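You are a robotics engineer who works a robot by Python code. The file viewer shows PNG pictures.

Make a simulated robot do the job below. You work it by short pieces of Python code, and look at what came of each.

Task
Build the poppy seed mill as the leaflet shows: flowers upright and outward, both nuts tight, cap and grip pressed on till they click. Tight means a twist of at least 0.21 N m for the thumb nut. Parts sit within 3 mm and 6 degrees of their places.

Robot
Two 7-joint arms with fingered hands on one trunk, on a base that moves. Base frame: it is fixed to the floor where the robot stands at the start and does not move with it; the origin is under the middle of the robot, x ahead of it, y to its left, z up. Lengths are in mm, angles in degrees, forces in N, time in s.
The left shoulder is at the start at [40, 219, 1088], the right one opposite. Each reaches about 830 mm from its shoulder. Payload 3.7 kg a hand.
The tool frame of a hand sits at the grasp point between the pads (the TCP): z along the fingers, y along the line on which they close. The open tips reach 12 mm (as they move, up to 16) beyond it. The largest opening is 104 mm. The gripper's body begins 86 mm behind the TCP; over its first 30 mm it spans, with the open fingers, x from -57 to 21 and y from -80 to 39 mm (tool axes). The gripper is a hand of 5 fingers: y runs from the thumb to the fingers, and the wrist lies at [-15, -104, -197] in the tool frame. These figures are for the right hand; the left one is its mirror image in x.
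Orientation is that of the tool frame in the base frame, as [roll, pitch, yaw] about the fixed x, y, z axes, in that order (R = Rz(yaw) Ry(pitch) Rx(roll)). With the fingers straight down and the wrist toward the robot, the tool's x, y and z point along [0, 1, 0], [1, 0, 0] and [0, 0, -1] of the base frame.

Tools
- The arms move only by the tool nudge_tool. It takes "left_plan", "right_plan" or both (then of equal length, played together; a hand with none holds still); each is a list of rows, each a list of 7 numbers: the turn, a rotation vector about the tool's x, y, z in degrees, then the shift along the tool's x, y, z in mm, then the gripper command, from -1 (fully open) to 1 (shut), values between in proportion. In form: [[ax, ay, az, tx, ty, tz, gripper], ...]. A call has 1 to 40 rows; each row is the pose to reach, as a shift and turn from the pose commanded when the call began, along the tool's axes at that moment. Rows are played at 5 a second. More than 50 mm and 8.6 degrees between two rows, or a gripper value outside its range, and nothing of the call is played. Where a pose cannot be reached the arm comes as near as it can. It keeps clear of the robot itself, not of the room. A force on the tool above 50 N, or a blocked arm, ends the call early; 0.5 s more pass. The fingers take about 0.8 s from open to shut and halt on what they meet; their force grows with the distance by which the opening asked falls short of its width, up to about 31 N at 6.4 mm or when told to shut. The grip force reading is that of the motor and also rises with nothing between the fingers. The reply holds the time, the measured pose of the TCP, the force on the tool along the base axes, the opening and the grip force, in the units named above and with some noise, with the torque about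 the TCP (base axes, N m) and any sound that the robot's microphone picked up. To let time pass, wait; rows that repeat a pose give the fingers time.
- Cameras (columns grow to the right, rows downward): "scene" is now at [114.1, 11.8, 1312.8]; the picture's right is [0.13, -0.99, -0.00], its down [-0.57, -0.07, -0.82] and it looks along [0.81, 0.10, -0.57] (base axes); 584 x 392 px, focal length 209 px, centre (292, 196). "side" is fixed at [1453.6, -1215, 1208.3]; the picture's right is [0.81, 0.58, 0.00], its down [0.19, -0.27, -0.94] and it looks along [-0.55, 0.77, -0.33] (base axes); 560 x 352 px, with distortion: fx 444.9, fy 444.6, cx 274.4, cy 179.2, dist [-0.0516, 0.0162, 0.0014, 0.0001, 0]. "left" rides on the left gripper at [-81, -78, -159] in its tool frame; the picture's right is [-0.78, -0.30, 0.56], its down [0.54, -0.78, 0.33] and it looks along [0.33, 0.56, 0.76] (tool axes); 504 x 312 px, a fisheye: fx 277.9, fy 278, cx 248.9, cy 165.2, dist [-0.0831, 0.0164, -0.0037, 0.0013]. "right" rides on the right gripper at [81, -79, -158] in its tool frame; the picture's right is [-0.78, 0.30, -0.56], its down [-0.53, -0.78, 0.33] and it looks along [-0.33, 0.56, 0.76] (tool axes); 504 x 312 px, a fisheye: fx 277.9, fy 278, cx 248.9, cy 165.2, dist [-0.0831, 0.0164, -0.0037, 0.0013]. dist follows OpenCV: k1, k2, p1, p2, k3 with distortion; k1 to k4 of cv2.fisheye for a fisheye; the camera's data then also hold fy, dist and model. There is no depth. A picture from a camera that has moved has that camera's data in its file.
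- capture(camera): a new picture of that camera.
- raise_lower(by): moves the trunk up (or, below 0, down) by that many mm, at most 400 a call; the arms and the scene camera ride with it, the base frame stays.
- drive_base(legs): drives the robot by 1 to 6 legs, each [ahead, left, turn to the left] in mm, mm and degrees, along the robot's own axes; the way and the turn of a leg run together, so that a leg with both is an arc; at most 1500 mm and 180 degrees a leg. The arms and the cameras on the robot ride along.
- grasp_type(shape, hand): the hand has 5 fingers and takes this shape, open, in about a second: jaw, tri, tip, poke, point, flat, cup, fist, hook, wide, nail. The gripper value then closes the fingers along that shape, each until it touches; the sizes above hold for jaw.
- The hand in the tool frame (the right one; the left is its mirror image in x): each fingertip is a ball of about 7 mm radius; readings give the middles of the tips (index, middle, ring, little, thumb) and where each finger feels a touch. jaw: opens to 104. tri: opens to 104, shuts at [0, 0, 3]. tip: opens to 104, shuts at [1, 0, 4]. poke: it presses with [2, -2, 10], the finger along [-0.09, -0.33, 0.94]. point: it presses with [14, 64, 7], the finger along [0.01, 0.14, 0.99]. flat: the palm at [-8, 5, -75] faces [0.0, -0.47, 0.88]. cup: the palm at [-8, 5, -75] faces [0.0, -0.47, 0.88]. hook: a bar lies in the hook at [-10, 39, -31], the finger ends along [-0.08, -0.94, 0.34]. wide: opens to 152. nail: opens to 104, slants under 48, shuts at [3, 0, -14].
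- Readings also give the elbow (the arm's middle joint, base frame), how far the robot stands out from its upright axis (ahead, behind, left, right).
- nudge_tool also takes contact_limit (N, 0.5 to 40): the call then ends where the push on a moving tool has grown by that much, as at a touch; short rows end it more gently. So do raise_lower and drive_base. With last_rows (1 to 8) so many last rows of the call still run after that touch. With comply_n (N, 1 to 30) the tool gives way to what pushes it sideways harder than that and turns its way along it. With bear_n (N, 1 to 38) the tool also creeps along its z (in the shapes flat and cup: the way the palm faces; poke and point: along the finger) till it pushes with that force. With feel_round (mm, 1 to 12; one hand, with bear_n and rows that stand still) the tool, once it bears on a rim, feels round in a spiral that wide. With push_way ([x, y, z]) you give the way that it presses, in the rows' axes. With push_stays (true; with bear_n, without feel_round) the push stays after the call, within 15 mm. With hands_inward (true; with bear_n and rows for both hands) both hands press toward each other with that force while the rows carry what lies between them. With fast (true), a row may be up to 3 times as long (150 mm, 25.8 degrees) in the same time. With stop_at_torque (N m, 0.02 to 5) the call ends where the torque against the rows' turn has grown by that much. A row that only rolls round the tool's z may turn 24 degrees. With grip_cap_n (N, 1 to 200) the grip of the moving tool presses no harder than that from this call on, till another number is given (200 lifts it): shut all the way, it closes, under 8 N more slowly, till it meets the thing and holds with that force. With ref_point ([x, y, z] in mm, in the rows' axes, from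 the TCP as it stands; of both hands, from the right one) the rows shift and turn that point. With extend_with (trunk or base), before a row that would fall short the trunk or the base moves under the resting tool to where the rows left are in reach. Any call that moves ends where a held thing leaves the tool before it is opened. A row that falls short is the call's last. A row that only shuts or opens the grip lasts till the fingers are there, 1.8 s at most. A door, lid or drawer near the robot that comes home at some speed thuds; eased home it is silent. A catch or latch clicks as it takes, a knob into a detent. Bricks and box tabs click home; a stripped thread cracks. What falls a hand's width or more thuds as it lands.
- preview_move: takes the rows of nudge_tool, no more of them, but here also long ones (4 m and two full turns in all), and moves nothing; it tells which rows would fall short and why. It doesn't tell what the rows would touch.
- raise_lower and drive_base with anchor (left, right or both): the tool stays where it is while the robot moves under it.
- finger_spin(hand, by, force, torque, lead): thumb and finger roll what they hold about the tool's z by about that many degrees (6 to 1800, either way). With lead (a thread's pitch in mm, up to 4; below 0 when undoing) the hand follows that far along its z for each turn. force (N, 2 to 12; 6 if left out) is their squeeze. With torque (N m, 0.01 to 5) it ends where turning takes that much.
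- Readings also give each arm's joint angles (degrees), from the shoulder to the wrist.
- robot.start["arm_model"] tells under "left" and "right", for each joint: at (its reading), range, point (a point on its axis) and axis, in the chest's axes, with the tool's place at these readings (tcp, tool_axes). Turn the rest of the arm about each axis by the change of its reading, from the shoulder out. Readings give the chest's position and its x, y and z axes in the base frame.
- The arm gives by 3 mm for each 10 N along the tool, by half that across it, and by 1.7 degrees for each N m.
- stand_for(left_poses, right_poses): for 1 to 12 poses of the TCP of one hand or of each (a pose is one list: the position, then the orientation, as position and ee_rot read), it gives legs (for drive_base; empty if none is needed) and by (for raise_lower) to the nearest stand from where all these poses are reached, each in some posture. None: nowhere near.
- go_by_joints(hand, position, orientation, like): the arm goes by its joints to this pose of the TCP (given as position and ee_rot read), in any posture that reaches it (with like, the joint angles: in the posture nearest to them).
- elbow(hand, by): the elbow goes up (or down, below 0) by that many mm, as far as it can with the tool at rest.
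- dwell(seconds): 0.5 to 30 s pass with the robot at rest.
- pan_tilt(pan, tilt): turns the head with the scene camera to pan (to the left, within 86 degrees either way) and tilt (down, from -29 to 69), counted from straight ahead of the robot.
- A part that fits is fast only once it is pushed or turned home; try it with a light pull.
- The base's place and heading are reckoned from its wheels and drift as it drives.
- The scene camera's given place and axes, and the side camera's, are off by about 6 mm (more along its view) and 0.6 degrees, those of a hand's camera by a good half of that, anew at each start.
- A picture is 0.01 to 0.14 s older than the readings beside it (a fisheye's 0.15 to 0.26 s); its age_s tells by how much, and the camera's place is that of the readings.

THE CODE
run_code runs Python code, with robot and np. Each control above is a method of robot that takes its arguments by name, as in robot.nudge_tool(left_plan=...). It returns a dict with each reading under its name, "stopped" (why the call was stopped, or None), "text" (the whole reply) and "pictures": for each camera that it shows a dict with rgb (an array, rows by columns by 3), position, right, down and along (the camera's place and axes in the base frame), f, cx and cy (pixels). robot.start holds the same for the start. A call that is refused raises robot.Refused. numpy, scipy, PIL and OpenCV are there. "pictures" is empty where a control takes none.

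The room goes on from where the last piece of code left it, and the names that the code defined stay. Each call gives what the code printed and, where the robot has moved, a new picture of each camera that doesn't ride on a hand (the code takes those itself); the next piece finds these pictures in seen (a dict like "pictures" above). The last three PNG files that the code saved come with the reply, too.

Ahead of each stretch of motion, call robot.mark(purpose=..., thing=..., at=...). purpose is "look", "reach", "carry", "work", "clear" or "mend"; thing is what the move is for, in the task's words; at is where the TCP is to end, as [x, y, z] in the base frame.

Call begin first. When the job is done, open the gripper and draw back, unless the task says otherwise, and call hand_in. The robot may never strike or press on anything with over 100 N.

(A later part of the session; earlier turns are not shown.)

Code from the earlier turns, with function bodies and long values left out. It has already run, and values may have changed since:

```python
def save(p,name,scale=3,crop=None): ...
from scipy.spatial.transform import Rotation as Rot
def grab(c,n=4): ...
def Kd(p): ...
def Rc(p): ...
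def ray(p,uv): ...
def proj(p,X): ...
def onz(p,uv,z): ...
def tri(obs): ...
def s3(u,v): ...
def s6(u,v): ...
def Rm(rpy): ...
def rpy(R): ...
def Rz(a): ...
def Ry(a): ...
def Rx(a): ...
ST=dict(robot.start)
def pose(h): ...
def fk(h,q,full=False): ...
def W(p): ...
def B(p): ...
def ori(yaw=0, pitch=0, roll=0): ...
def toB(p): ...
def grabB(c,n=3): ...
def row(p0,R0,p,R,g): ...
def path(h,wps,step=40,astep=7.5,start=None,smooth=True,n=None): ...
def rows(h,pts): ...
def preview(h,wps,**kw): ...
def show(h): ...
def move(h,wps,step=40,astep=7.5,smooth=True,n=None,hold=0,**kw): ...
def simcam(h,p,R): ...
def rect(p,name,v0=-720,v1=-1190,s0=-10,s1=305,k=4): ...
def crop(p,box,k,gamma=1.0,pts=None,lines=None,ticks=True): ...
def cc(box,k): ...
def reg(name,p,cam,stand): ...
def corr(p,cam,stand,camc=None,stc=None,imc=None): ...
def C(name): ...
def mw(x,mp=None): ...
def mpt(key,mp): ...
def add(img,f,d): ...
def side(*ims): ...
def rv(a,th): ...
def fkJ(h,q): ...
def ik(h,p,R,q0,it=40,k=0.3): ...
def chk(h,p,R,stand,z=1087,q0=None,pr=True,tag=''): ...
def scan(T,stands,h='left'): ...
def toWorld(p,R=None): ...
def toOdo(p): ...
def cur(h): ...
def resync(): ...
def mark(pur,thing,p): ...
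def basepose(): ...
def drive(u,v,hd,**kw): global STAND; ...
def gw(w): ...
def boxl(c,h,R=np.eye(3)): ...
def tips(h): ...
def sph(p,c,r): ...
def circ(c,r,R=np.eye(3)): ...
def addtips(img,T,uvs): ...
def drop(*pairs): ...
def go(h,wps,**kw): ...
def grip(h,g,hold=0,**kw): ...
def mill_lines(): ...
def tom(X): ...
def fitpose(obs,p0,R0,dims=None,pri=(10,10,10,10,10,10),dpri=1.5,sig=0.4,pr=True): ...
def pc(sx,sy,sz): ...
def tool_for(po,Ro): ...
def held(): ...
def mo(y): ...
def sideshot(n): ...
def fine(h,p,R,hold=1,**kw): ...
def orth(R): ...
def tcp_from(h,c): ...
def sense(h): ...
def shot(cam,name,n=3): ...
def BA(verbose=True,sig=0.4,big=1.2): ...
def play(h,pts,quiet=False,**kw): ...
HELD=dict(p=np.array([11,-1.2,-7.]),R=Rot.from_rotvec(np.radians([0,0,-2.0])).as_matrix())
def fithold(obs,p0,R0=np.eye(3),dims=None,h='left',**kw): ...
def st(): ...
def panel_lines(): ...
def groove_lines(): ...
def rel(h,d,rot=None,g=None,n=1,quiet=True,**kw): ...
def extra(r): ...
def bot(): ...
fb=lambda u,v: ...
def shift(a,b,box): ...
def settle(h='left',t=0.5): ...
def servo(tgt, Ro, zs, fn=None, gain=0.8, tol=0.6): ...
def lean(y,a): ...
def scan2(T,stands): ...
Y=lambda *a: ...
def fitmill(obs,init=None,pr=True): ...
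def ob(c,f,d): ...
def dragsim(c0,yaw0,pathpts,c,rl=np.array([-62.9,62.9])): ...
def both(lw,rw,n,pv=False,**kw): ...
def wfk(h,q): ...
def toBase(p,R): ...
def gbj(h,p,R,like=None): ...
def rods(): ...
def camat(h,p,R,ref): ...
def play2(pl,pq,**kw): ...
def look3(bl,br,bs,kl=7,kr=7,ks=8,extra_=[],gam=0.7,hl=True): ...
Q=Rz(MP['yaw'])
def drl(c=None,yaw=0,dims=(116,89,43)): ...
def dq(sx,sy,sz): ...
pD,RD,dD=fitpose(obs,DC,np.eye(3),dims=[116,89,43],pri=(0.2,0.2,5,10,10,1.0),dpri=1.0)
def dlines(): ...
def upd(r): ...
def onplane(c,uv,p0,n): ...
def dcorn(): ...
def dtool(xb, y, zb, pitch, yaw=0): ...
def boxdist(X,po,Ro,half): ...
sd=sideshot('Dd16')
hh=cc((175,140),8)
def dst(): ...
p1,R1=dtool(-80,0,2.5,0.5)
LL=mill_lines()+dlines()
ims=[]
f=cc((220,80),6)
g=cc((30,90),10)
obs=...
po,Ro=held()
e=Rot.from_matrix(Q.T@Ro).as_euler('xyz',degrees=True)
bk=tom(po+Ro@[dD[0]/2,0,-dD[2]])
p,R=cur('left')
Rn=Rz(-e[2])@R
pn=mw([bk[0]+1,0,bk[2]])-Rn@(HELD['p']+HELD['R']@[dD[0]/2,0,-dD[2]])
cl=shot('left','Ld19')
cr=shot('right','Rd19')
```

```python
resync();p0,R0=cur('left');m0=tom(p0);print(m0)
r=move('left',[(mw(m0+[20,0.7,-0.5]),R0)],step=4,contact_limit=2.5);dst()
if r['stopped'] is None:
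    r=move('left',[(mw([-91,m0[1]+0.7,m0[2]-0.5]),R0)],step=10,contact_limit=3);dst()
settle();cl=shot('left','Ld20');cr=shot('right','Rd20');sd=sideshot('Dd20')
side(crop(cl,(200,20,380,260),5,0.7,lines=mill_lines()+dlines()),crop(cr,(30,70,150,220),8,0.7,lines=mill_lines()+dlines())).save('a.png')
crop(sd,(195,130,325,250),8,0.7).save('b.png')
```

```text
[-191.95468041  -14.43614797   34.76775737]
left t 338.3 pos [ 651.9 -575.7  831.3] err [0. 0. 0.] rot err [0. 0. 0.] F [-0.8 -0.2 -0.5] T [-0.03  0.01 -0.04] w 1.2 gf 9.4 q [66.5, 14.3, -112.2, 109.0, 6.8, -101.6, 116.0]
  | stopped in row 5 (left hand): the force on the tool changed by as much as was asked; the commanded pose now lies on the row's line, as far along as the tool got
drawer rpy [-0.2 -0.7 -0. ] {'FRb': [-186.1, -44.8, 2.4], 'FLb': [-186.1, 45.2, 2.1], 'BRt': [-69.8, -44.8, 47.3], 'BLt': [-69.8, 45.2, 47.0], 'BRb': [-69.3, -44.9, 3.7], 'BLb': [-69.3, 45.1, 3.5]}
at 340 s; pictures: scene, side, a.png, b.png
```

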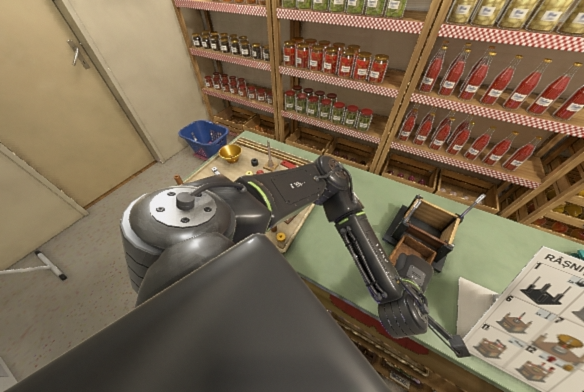

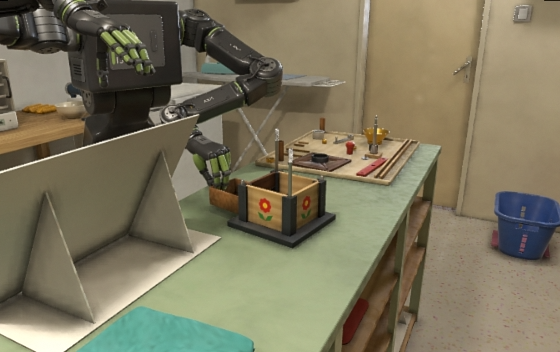

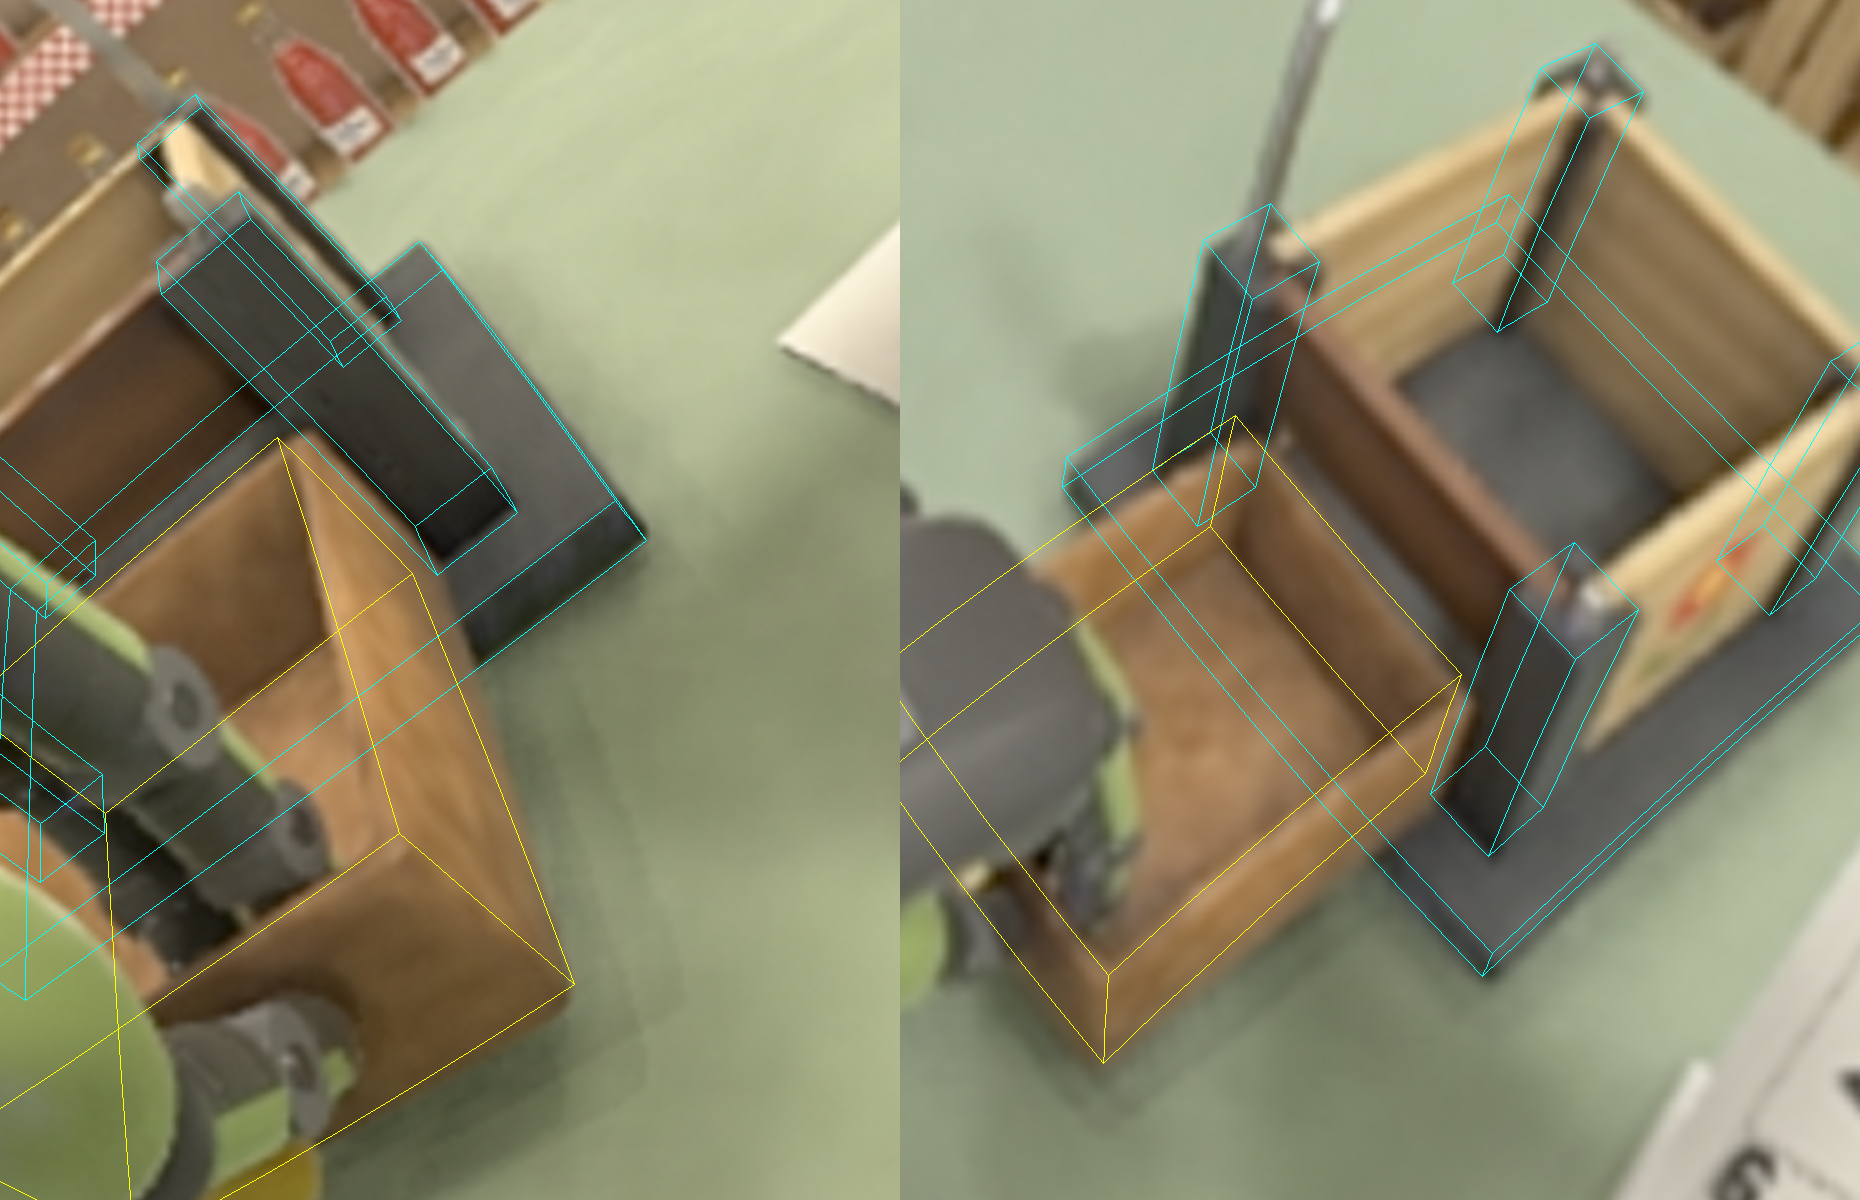

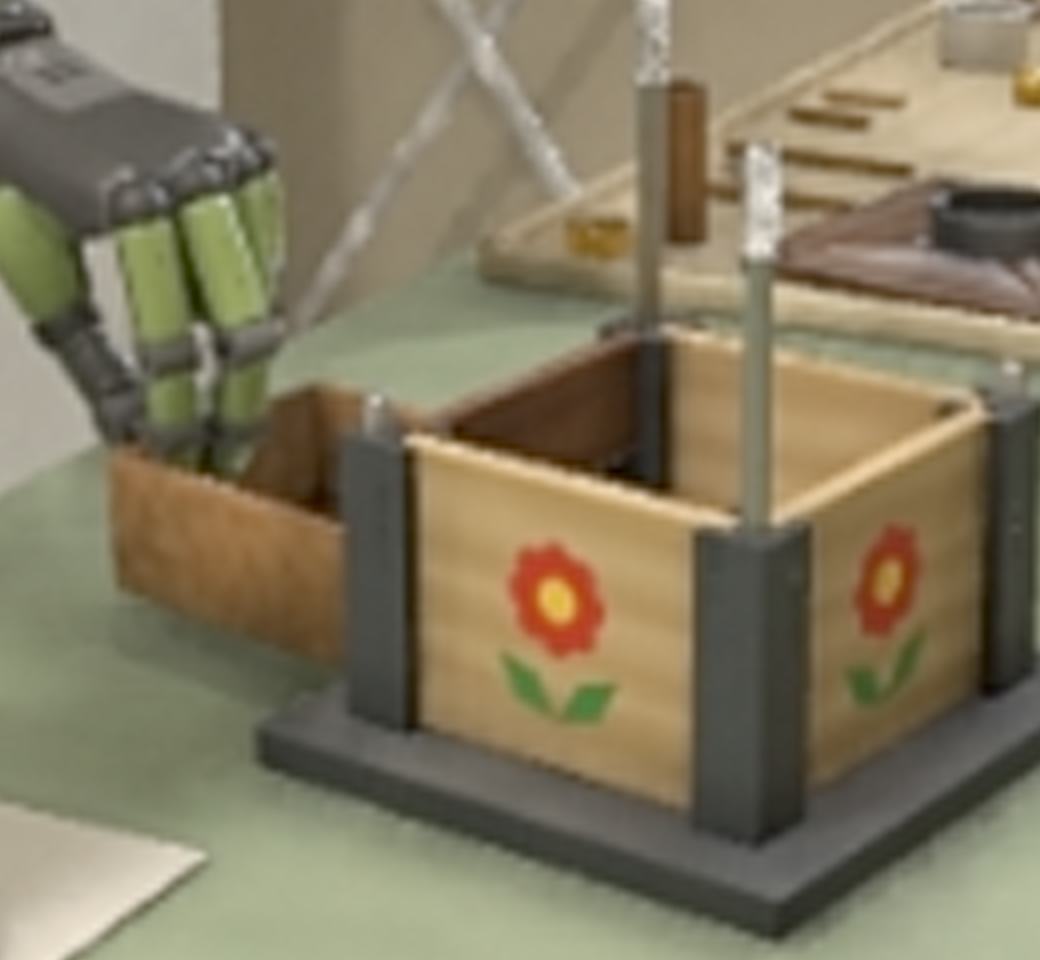

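```python
f=cc((200,20),5);g=cc((30,70),8)
obs=[(cl,dq(1,-1,0),f(308,428)),(cl,dq(-1,-1,0),f(402,848)),(cl,dq(-1,-1,1),f(571,1003)),
(cr,dq(1,1,0),g(355,433)),(cr,dq(1,-1,0),g(573,700)),(cr,dq(-1,-1,0),g(215,978)),(cr,dq(-1,-1,1),g(208,1065))]
fithold(obs,HELD['p'],HELD['R'],dims=dD,dpri=0.7,pri=(3,3,30,3,30,3));dst()
po,Ro=held();e=Rot.from_matrix(Q.T@Ro).as_euler('xyz',degrees=True);bk=tom(po+Ro@[dD[0]/2,0,-dD[2]])
p,R=cur('left');Rn=Rz(-e[2])@R
pn=mw([bk[0]-2,0.5,bk[2]-0.5])-Rn@(HELD['p']+HELD['R']@[dD[0]/2,0,-dD[2]])
r=go('left',[(pn,Rn)],n=3,contact_limit=3,grip_cap_n=8);dst()
r=rel('left',Q@[14,0,0],n=4,contact_limit=2.5,quiet=False);dst()
settle();cl=shot('left','Ld21');cr=shot('right','Rd21')
side(crop(cl,(200,20,380,260),5,0.7,lines=mill_lines()+dlines()),crop(cr,(30,70,150,220),8,0.7,lines=mill_lines()+dlines())).save('a.png')
```

```text
fit [ 0.8  0.3 -3.3  2.  -2.4 -1.7] dims [116.3  89.7  43.9] sd [0.4 0.3 0.2 0.6 0.4 0.6 0.6 0.6 0.5] res [ 0.1  0.4  0.2 -0.1  0.5 -0.7  0.6 -0.7 -0.1 -0.1 -1.3 -0.2 -1.3 -0.2]
held [14.8 56.1 11.8] [-115.8 -117.8  -22.6]
drawer rpy [ 0.7 -0.4 -3.3] {'FRb': [-186.9, -43.3, 0.1], 'FLb': [-181.7, 46.5, 1.2], 'BRt': [-70.6, -50.5, 44.5], 'BLt': [-65.4, 39.3, 45.6], 'BRb': [-70.3, -50.0, 0.9], 'BLb': [-65.1, 39.7, 2.0]}
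left t 342.8 pos [ 649.7 -576.7  829.5] err [-0.6 -0.2 -1.1] rot err [0.1 0.  0.1] F [ 0.2 -0.3 -1.6] T [ 0.01  0.01 -0.03] w 1.4 gf 8.2 q [65.1, 12.6, -110.7, 107.3, 7.8, -104.6, 116.9]
drawer rpy [ 0.8 -0.4  0.1] {'FRb': [-187.1, -44.7, -1.5], 'FLb': [-187.2, 45.2, -0.3], 'BRt': [-70.6, -45.2, 42.8], 'BLt': [-70.6, 44.7, 44.1], 'BRb': [-70.3, -44.5, -0.8], 'BLb': [-70.3, 45.4, 0.5]}
left t 344.1 pos [ 664.3 -578.9  829.9] err [0.8 0.4 0.4] rot err [ 0.   0.1 -0. ] F [ 0.6 -0.2 -1.1] T [ 0.01  0.05 -0.03] w 0.5 gf 7.7 q [65.7, 13.4, -110.0, 105.8, 8.1, -102.2, 115.8]
drawer rpy [ 0.8 -0.3  0.1] {'FRb': [-172.4, -44.1, -1.1], 'FLb': [-172.6, 45.8, 0.2], 'BRt': [-55.8, -44.7, 43.1], 'BLt': [-56.0, 45.2, 44.4], 'BRb': [-55.6, -44.0, -0.5], 'BLb': [-55.7, 45.9, 0.8]}
at 345 s; pictures: scene, side, a.png
```

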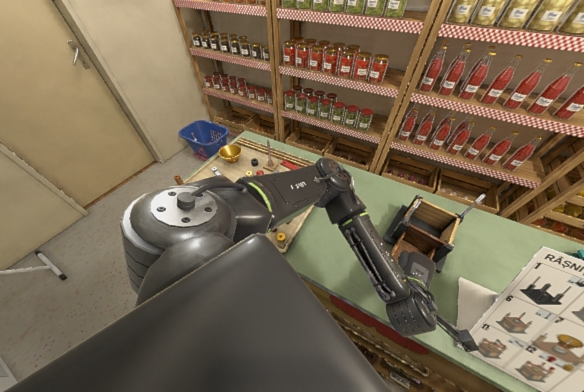

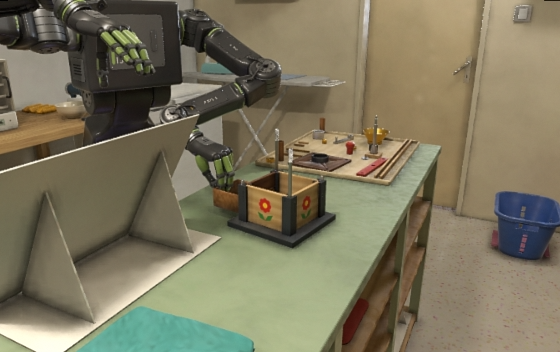

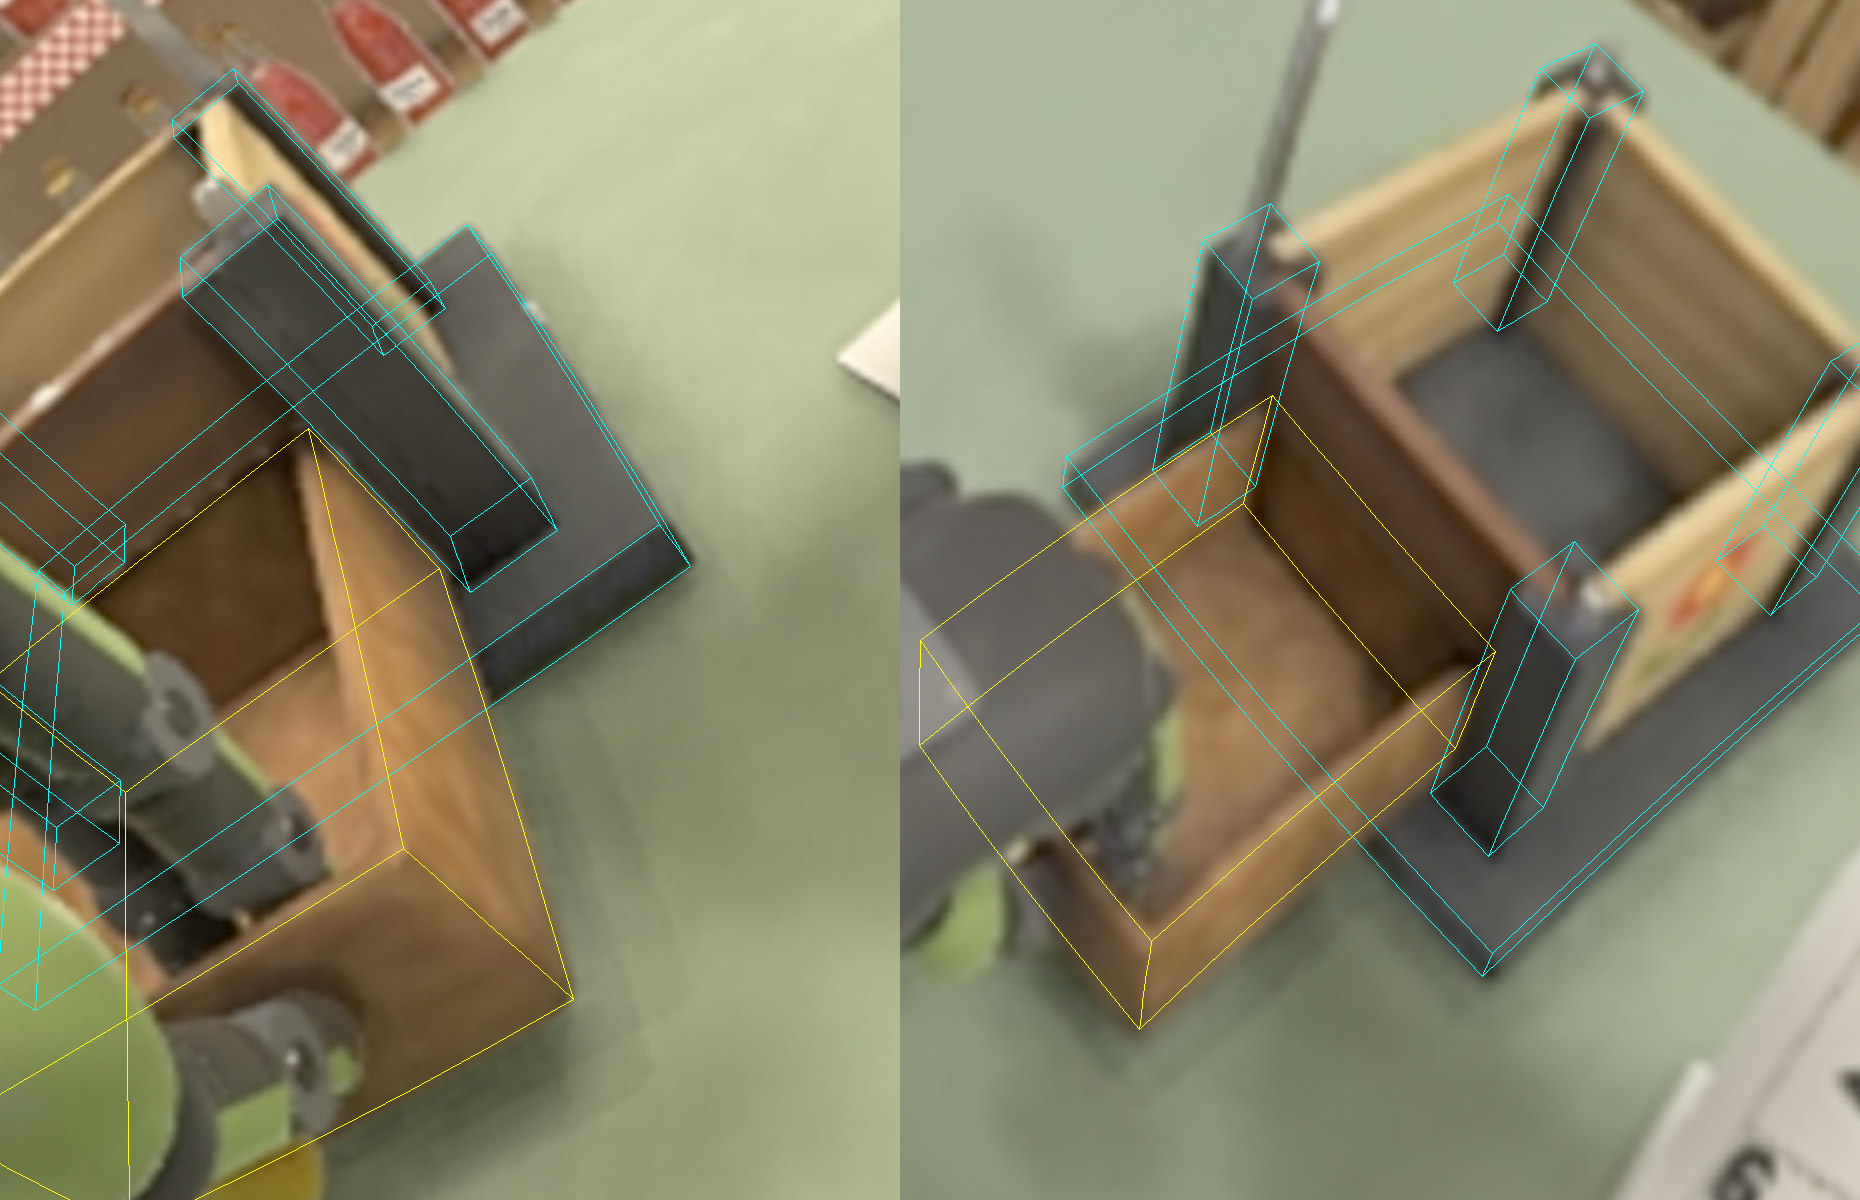

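```python
resync();p0,R0=cur('left');m0=tom(p0);print(m0)
r=move('left',[(mw([-92,m0[1]-0.8,m0[2]+0.7]),R0)],step=10,contact_limit=3);dst()
settle();cl=shot('left','Ld22');cr=shot('right','Rd22');sd=sideshot('Dd22')
side(crop(cl,(200,20,380,260),5,0.7,lines=mill_lines()+dlines()),crop(cr,(30,70,150,220),8,0.7,lines=mill_lines()+dlines())).save('a.png')
crop(sd,(195,130,325,250),8,0.7).save('b.png')
```

```text
[-170.6088545   -15.23815393   34.09337671]
left t 350.9 pos [ 740.2 -594.4  831. ] err [-1.2 -0.5  0.4] rot err [-0.   0.1  0. ] F [-1.7 -0.1  1. ] T [-0.02 -0.02  0.01] w 0.5 gf 7.4 q [69.6, 15.2, -108.2, 94.7, 11.1, -88.7, 111.3]
drawer rpy [ 0.8 -0.3  0.1] {'FRb': [-95.0, -45.4, 0.0], 'FLb': [-95.1, 44.5, 1.2], 'BRt': [21.6, -45.9, 44.1], 'BLt': [21.6, 44.1, 45.3], 'BRb': [21.8, -45.3, 0.6], 'BLb': [21.8, 44.7, 1.8]}
at 352 s; pictures: scene, side, a.png, b.png
```

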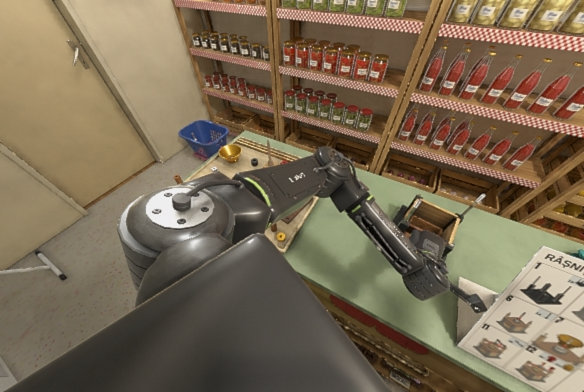

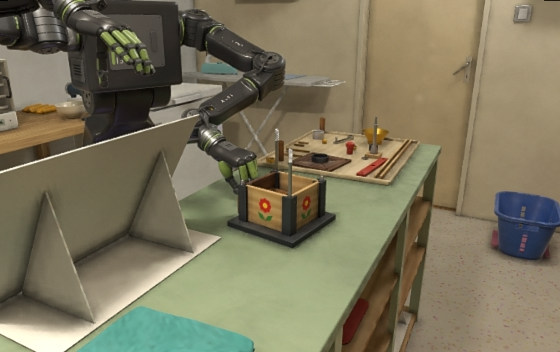

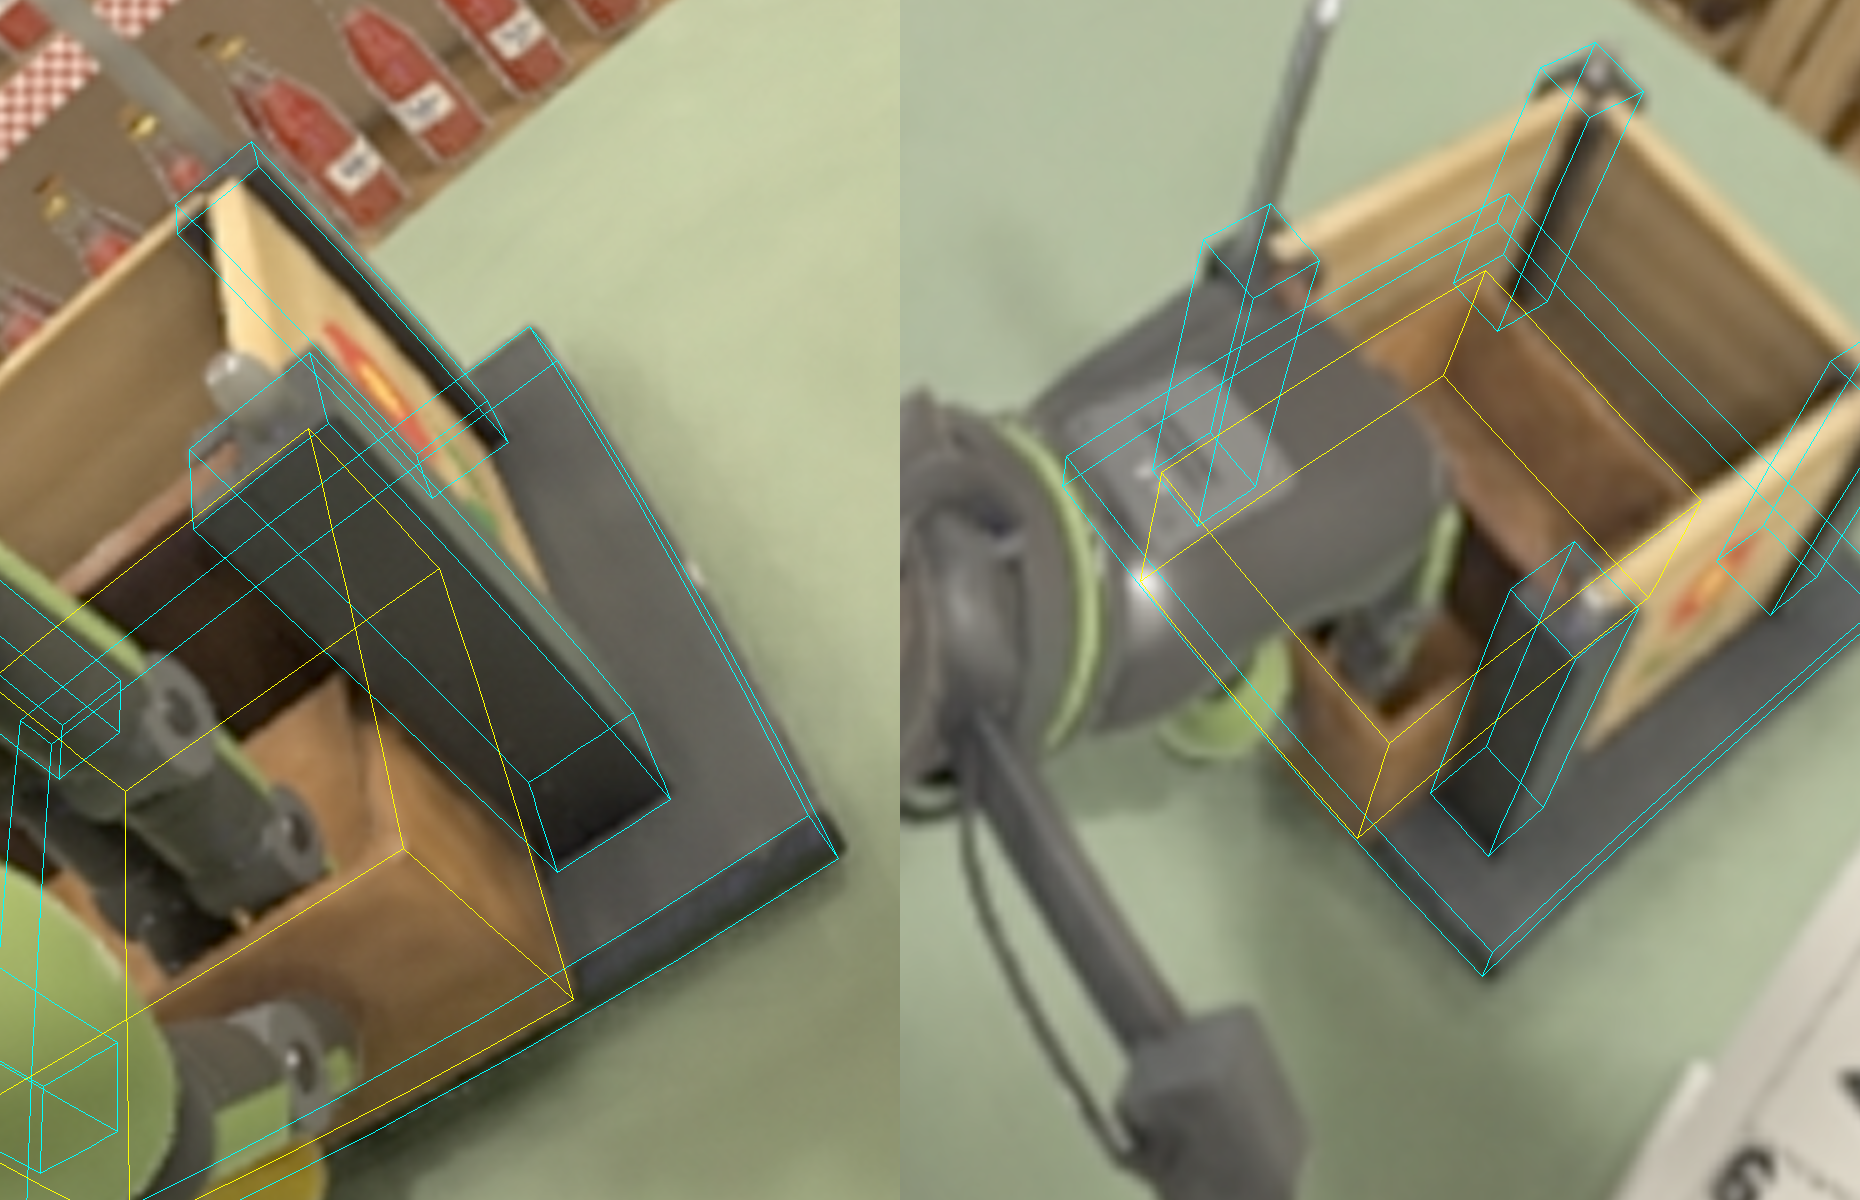

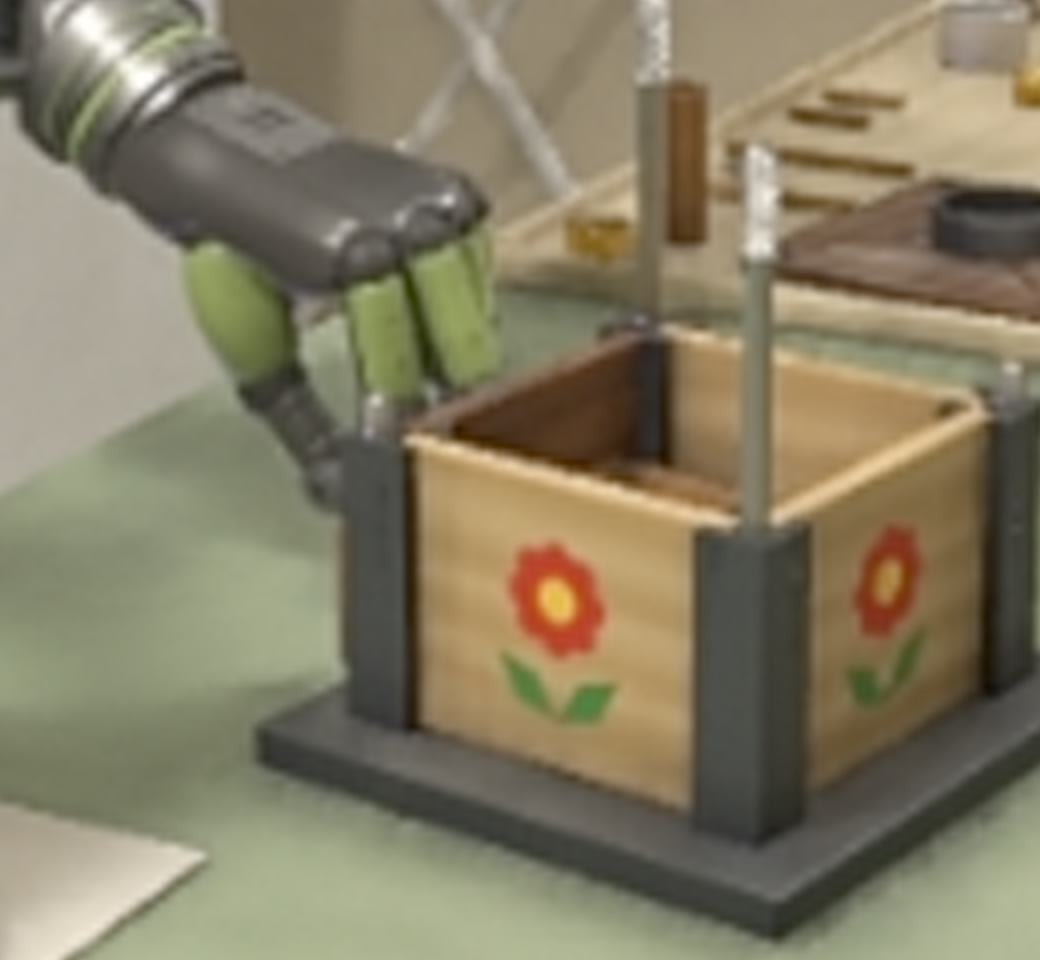

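```python
resync();p0,R0=cur('left');m0=tom(p0)
mark('work','drawer',mw([-95,0,26]))
r=move('left',[(p0,R0,gw(9))],n=1,hold=1,quiet=True)
r=move('left',[(mw(m0+[0,0,14]),R0),(mw(m0+[-8,2,28]),R0),(mw([-135,-4,60]),R0,gw(2)),(mw([-146,0,40]),R0),(mw([-143,0,26]),R0,gw(2))],step=16)
settle();cl=shot('left','Ld23');cr=shot('right','Rd23')
side(crop(cl,(180,40,360,280),5,0.7,lines=mill_lines()),crop(cr,(30,70,150,220),8,0.7,lines=mill_lines())).save('a.png');print(ST['left_fingertips'],[tom(t).round(1) for t in tips('left')])
```

```text
left t 355.7 pos [ 694.9 -567.7  822.3] err [0.7 1.  0.6] rot err [-0.1 -0.1  0. ] F [ 0.6 -0.2 -0.6] T [ 0.01  0.02 -0.02] w 0.2 gf 8.6 q [67.1, 16.7, -111.1, 103.6, 7.9, -96.5, 115.7]
[[-8.2, 3.8, 4.1], [8.3, 3.5, 3.4], [24.6, -6.2, -63.3], [36.1, -7.3, -68.5], [0.5, -5.2, 1.9]] [array([-137.2,   -7. ,   24.2]), array([-138.2,    9.5,   25.3]), array([-171.3,   23. ,   84.7]), array([-174.4,   34.2,   89.6]), array([-146.6,    1.5,   23.3])]
at 357 s; pictures: scene, side, a.png
```

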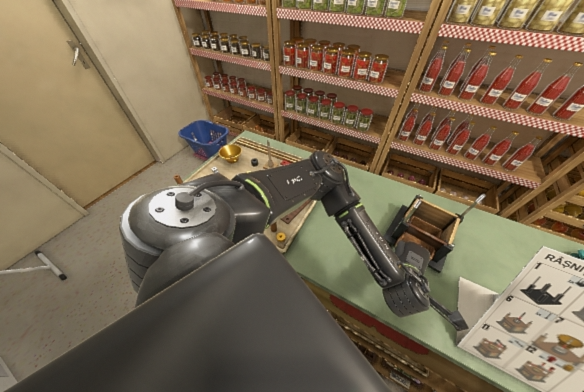

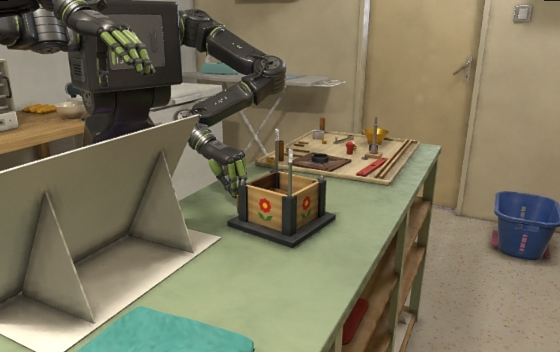

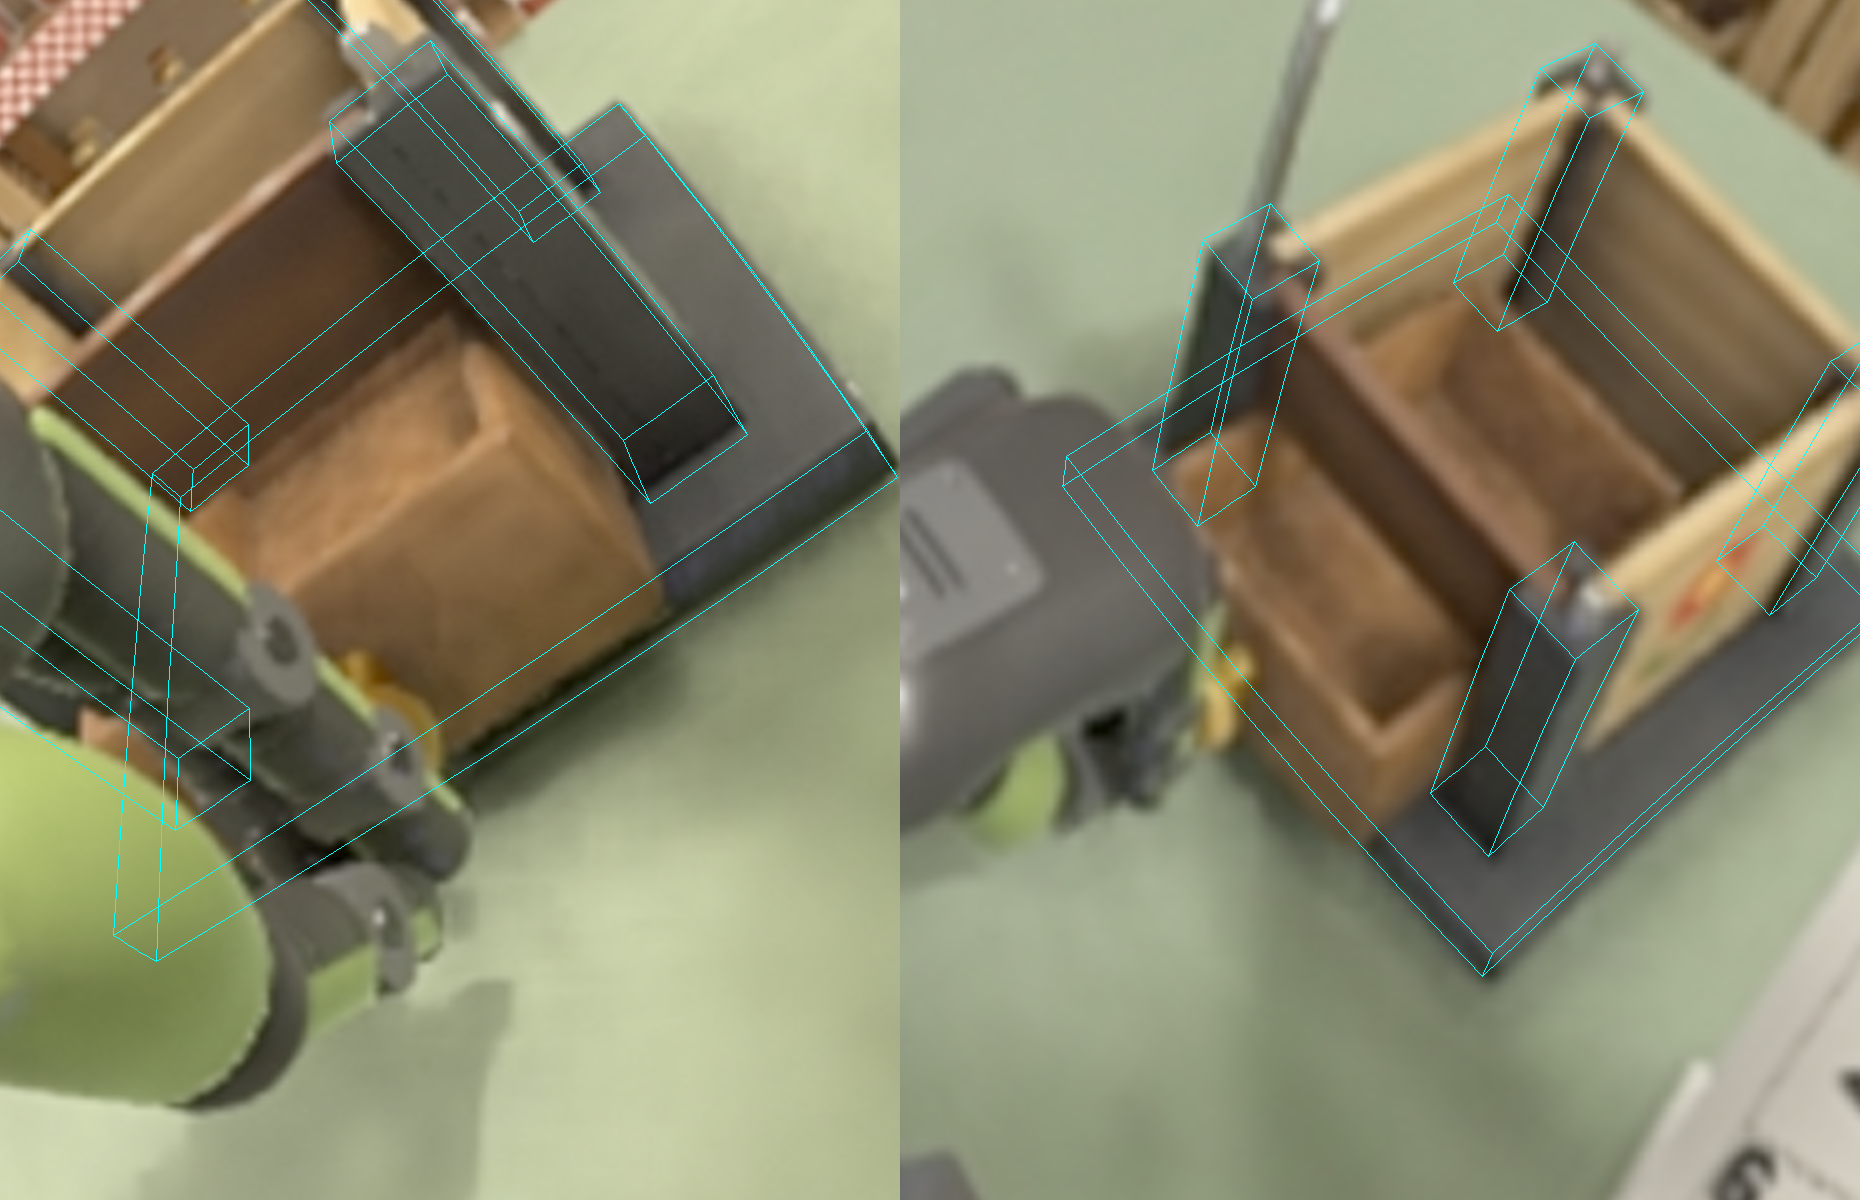

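```python
f=cc((180,40),5);g=cc((30,70),8)
obs=[(cl,dq(-1,-1,0),f(513,433)),(cl,dq(-1,-1,1),f(668,598)),(cl,dq(-1,1,0),f(80,708)),(cr,dq(-1,-1,0),g(478,757)),(cr,dq(-1,-1,1),g(455,852)),(cr,dq(1,1,0),g(568,285))]
pp,RP,_=fitpose(obs,mw([-40,0,43.7]),Q,dims=dD,dpri=0.3,pri=(0.3,0.3,10,10,10,0.5))
print(tom(pp).round(1),Rot.from_matrix(Q.T@RP).as_euler('xyz',degrees=True).round(1),'knob',tom(pp+RP@[-82,0,-19]).round(1))
ky=tom(pp+RP@[-82,0,-19])[1]
resync();p0,R0=cur('left');m0=tom(p0)
r=move('left',[(mw([-130,ky-0.8,26]),R0),(mw([-88,ky*0.3-0.8,26]),R0)],step=6,smooth=False,contact_limit=4)
print(tom(cur('left')[0]).round(1),ST.get('left_touch'))
settle();cl=shot('left','Ld24');cr=shot('right','Rd24');sd=sideshot('Dd24')
DL=[(l,(255,255,0)) for l in boxl(mw([-2,0,21.9]),dD/2,Q)]
side(crop(cl,(180,40,360,280),5,0.7,lines=mill_lines()+DL),crop(cr,(30,70,150,220),8,0.7,lines=mill_lines()+DL)).save('a.png')
```

```text
fit [ 1.1  0.9 -2.   1.9 -3.6  1.5] dims [116.2  89.9  43.3] sd [0.2 0.2 0.3 0.5 0.4 0.4 0.3 0.3 0.3] res [ 0.2 -1.6 -0.   0.9  1.   3.   0.8 -1.2 -0.7 -1.   3.5 -0.3]
[-38.1  -3.6  45.2] [ 1.1  0.9 -2. ] knob [-120.3   -0.3   27.5]
left t 361.1 pos [ 722.5 -575.1  821.4] err [0. 0. 0.] rot err [0. 0. 0.] F [ 0.3 -0.4  0.1] T [ 0.01 -0.   -0.02] w 0.2 gf 8.0 q [67.6, 17.1, -109.3, 98.7, 8.4, -91.5, 113.1]
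  | stopped in row 7 (left hand): the force on the tool changed by as much as was asked; the commanded pose now lies on the row's line, as far along as the tool got
[-114.1   -1.1   25.6] None
at 363 s; pictures: scene, side, a.png
```

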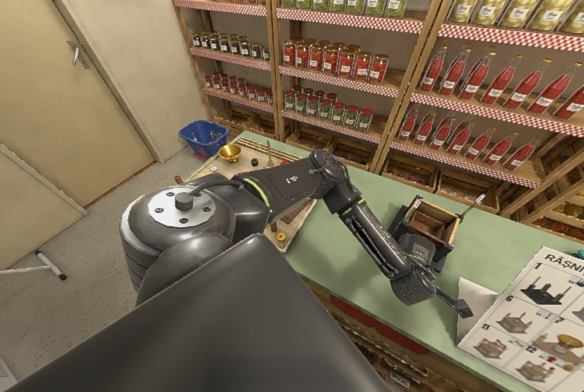

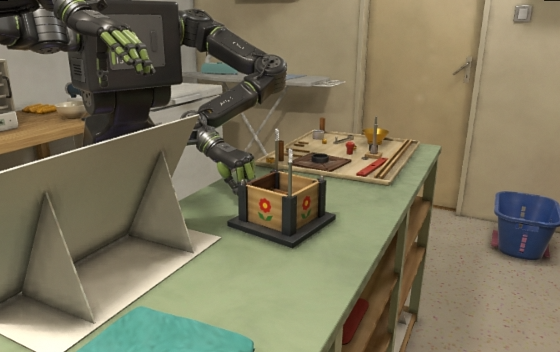

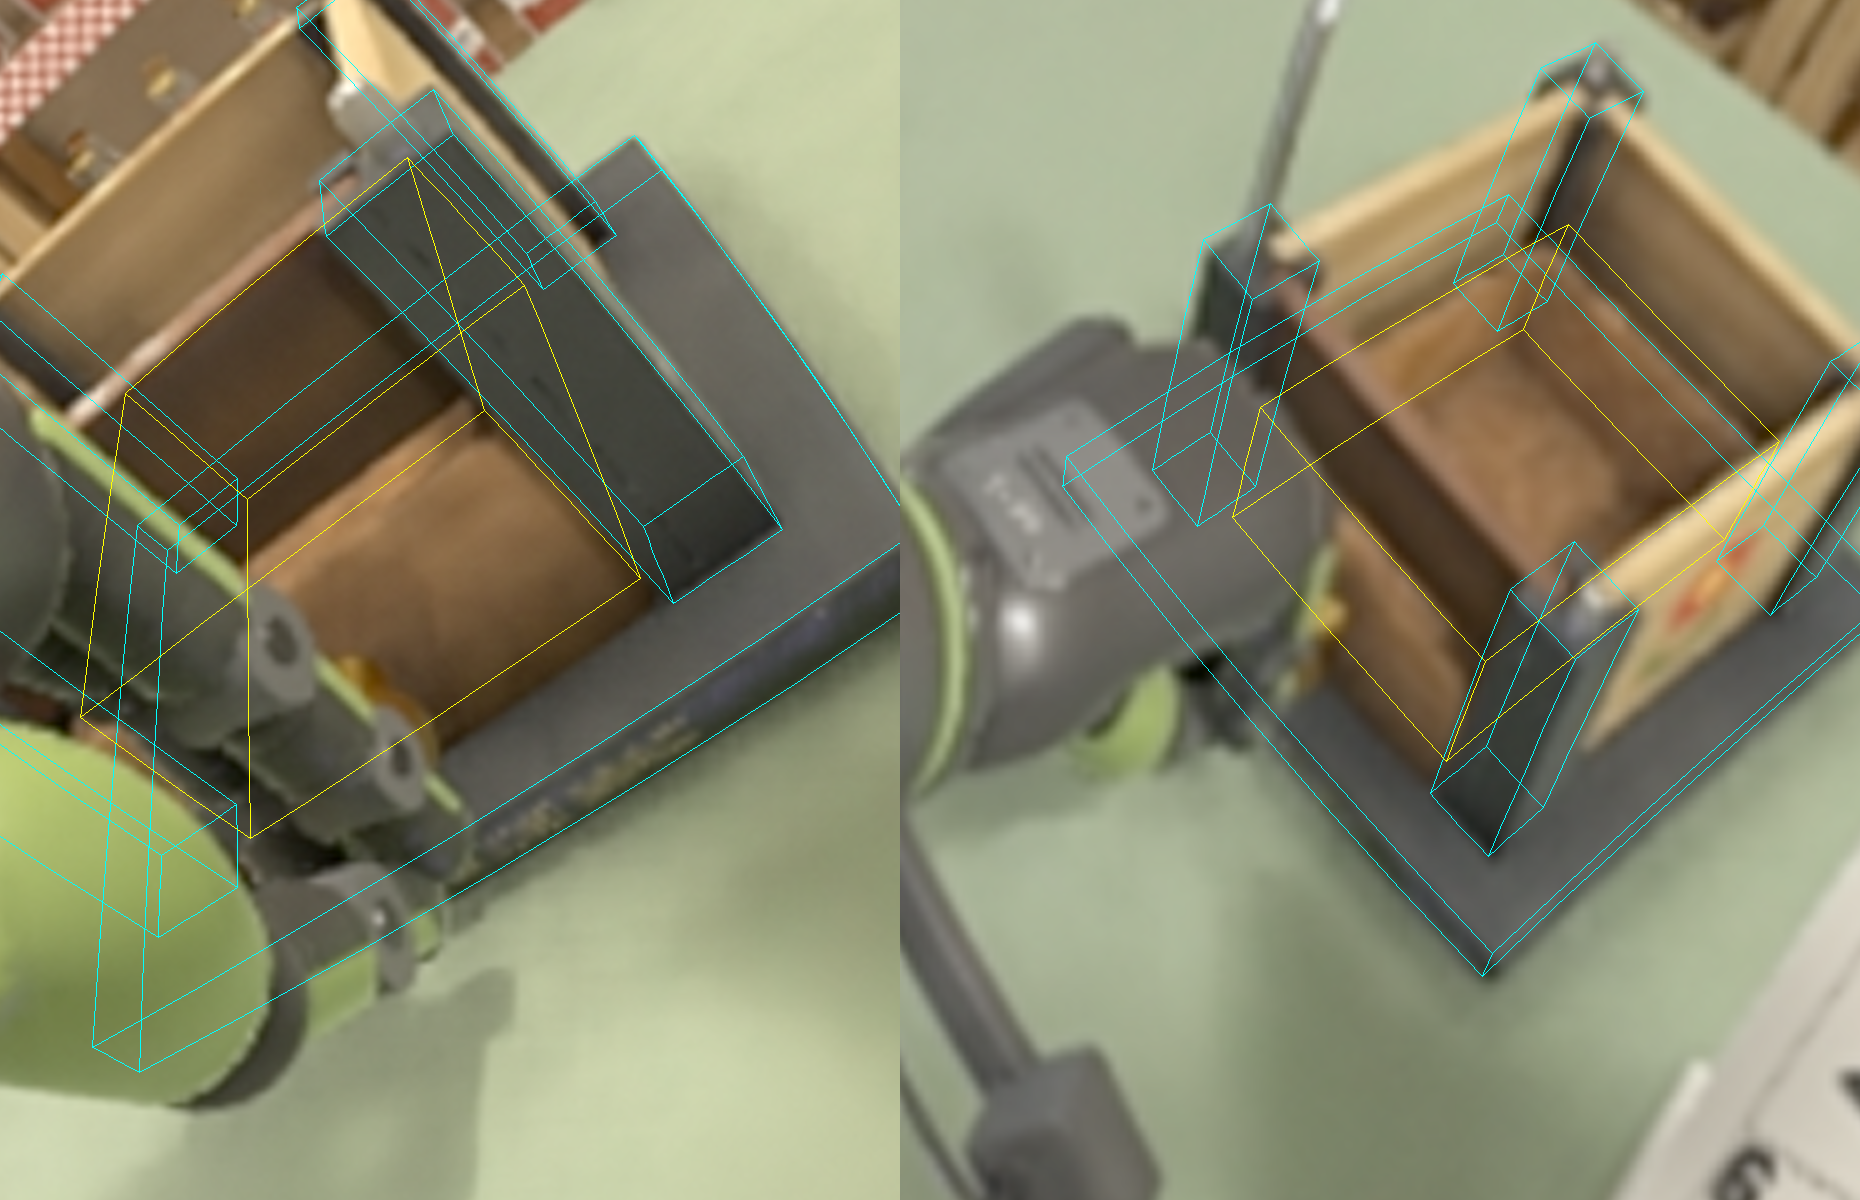

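```python
crop(cl,(220,100,340,210),14,0.6).save('a.png')
side(crop(cr,(75,80,150,180),13,0.6),crop(sd,(250,160,330,215),12,0.6)).save('b.png')
cs=shot('scene','Sd24');crop(cs,(385,185,475,265),13,0.6).save('c.png')
```

```text
at 365 s; pictures: a.png, b.png, c.png
```

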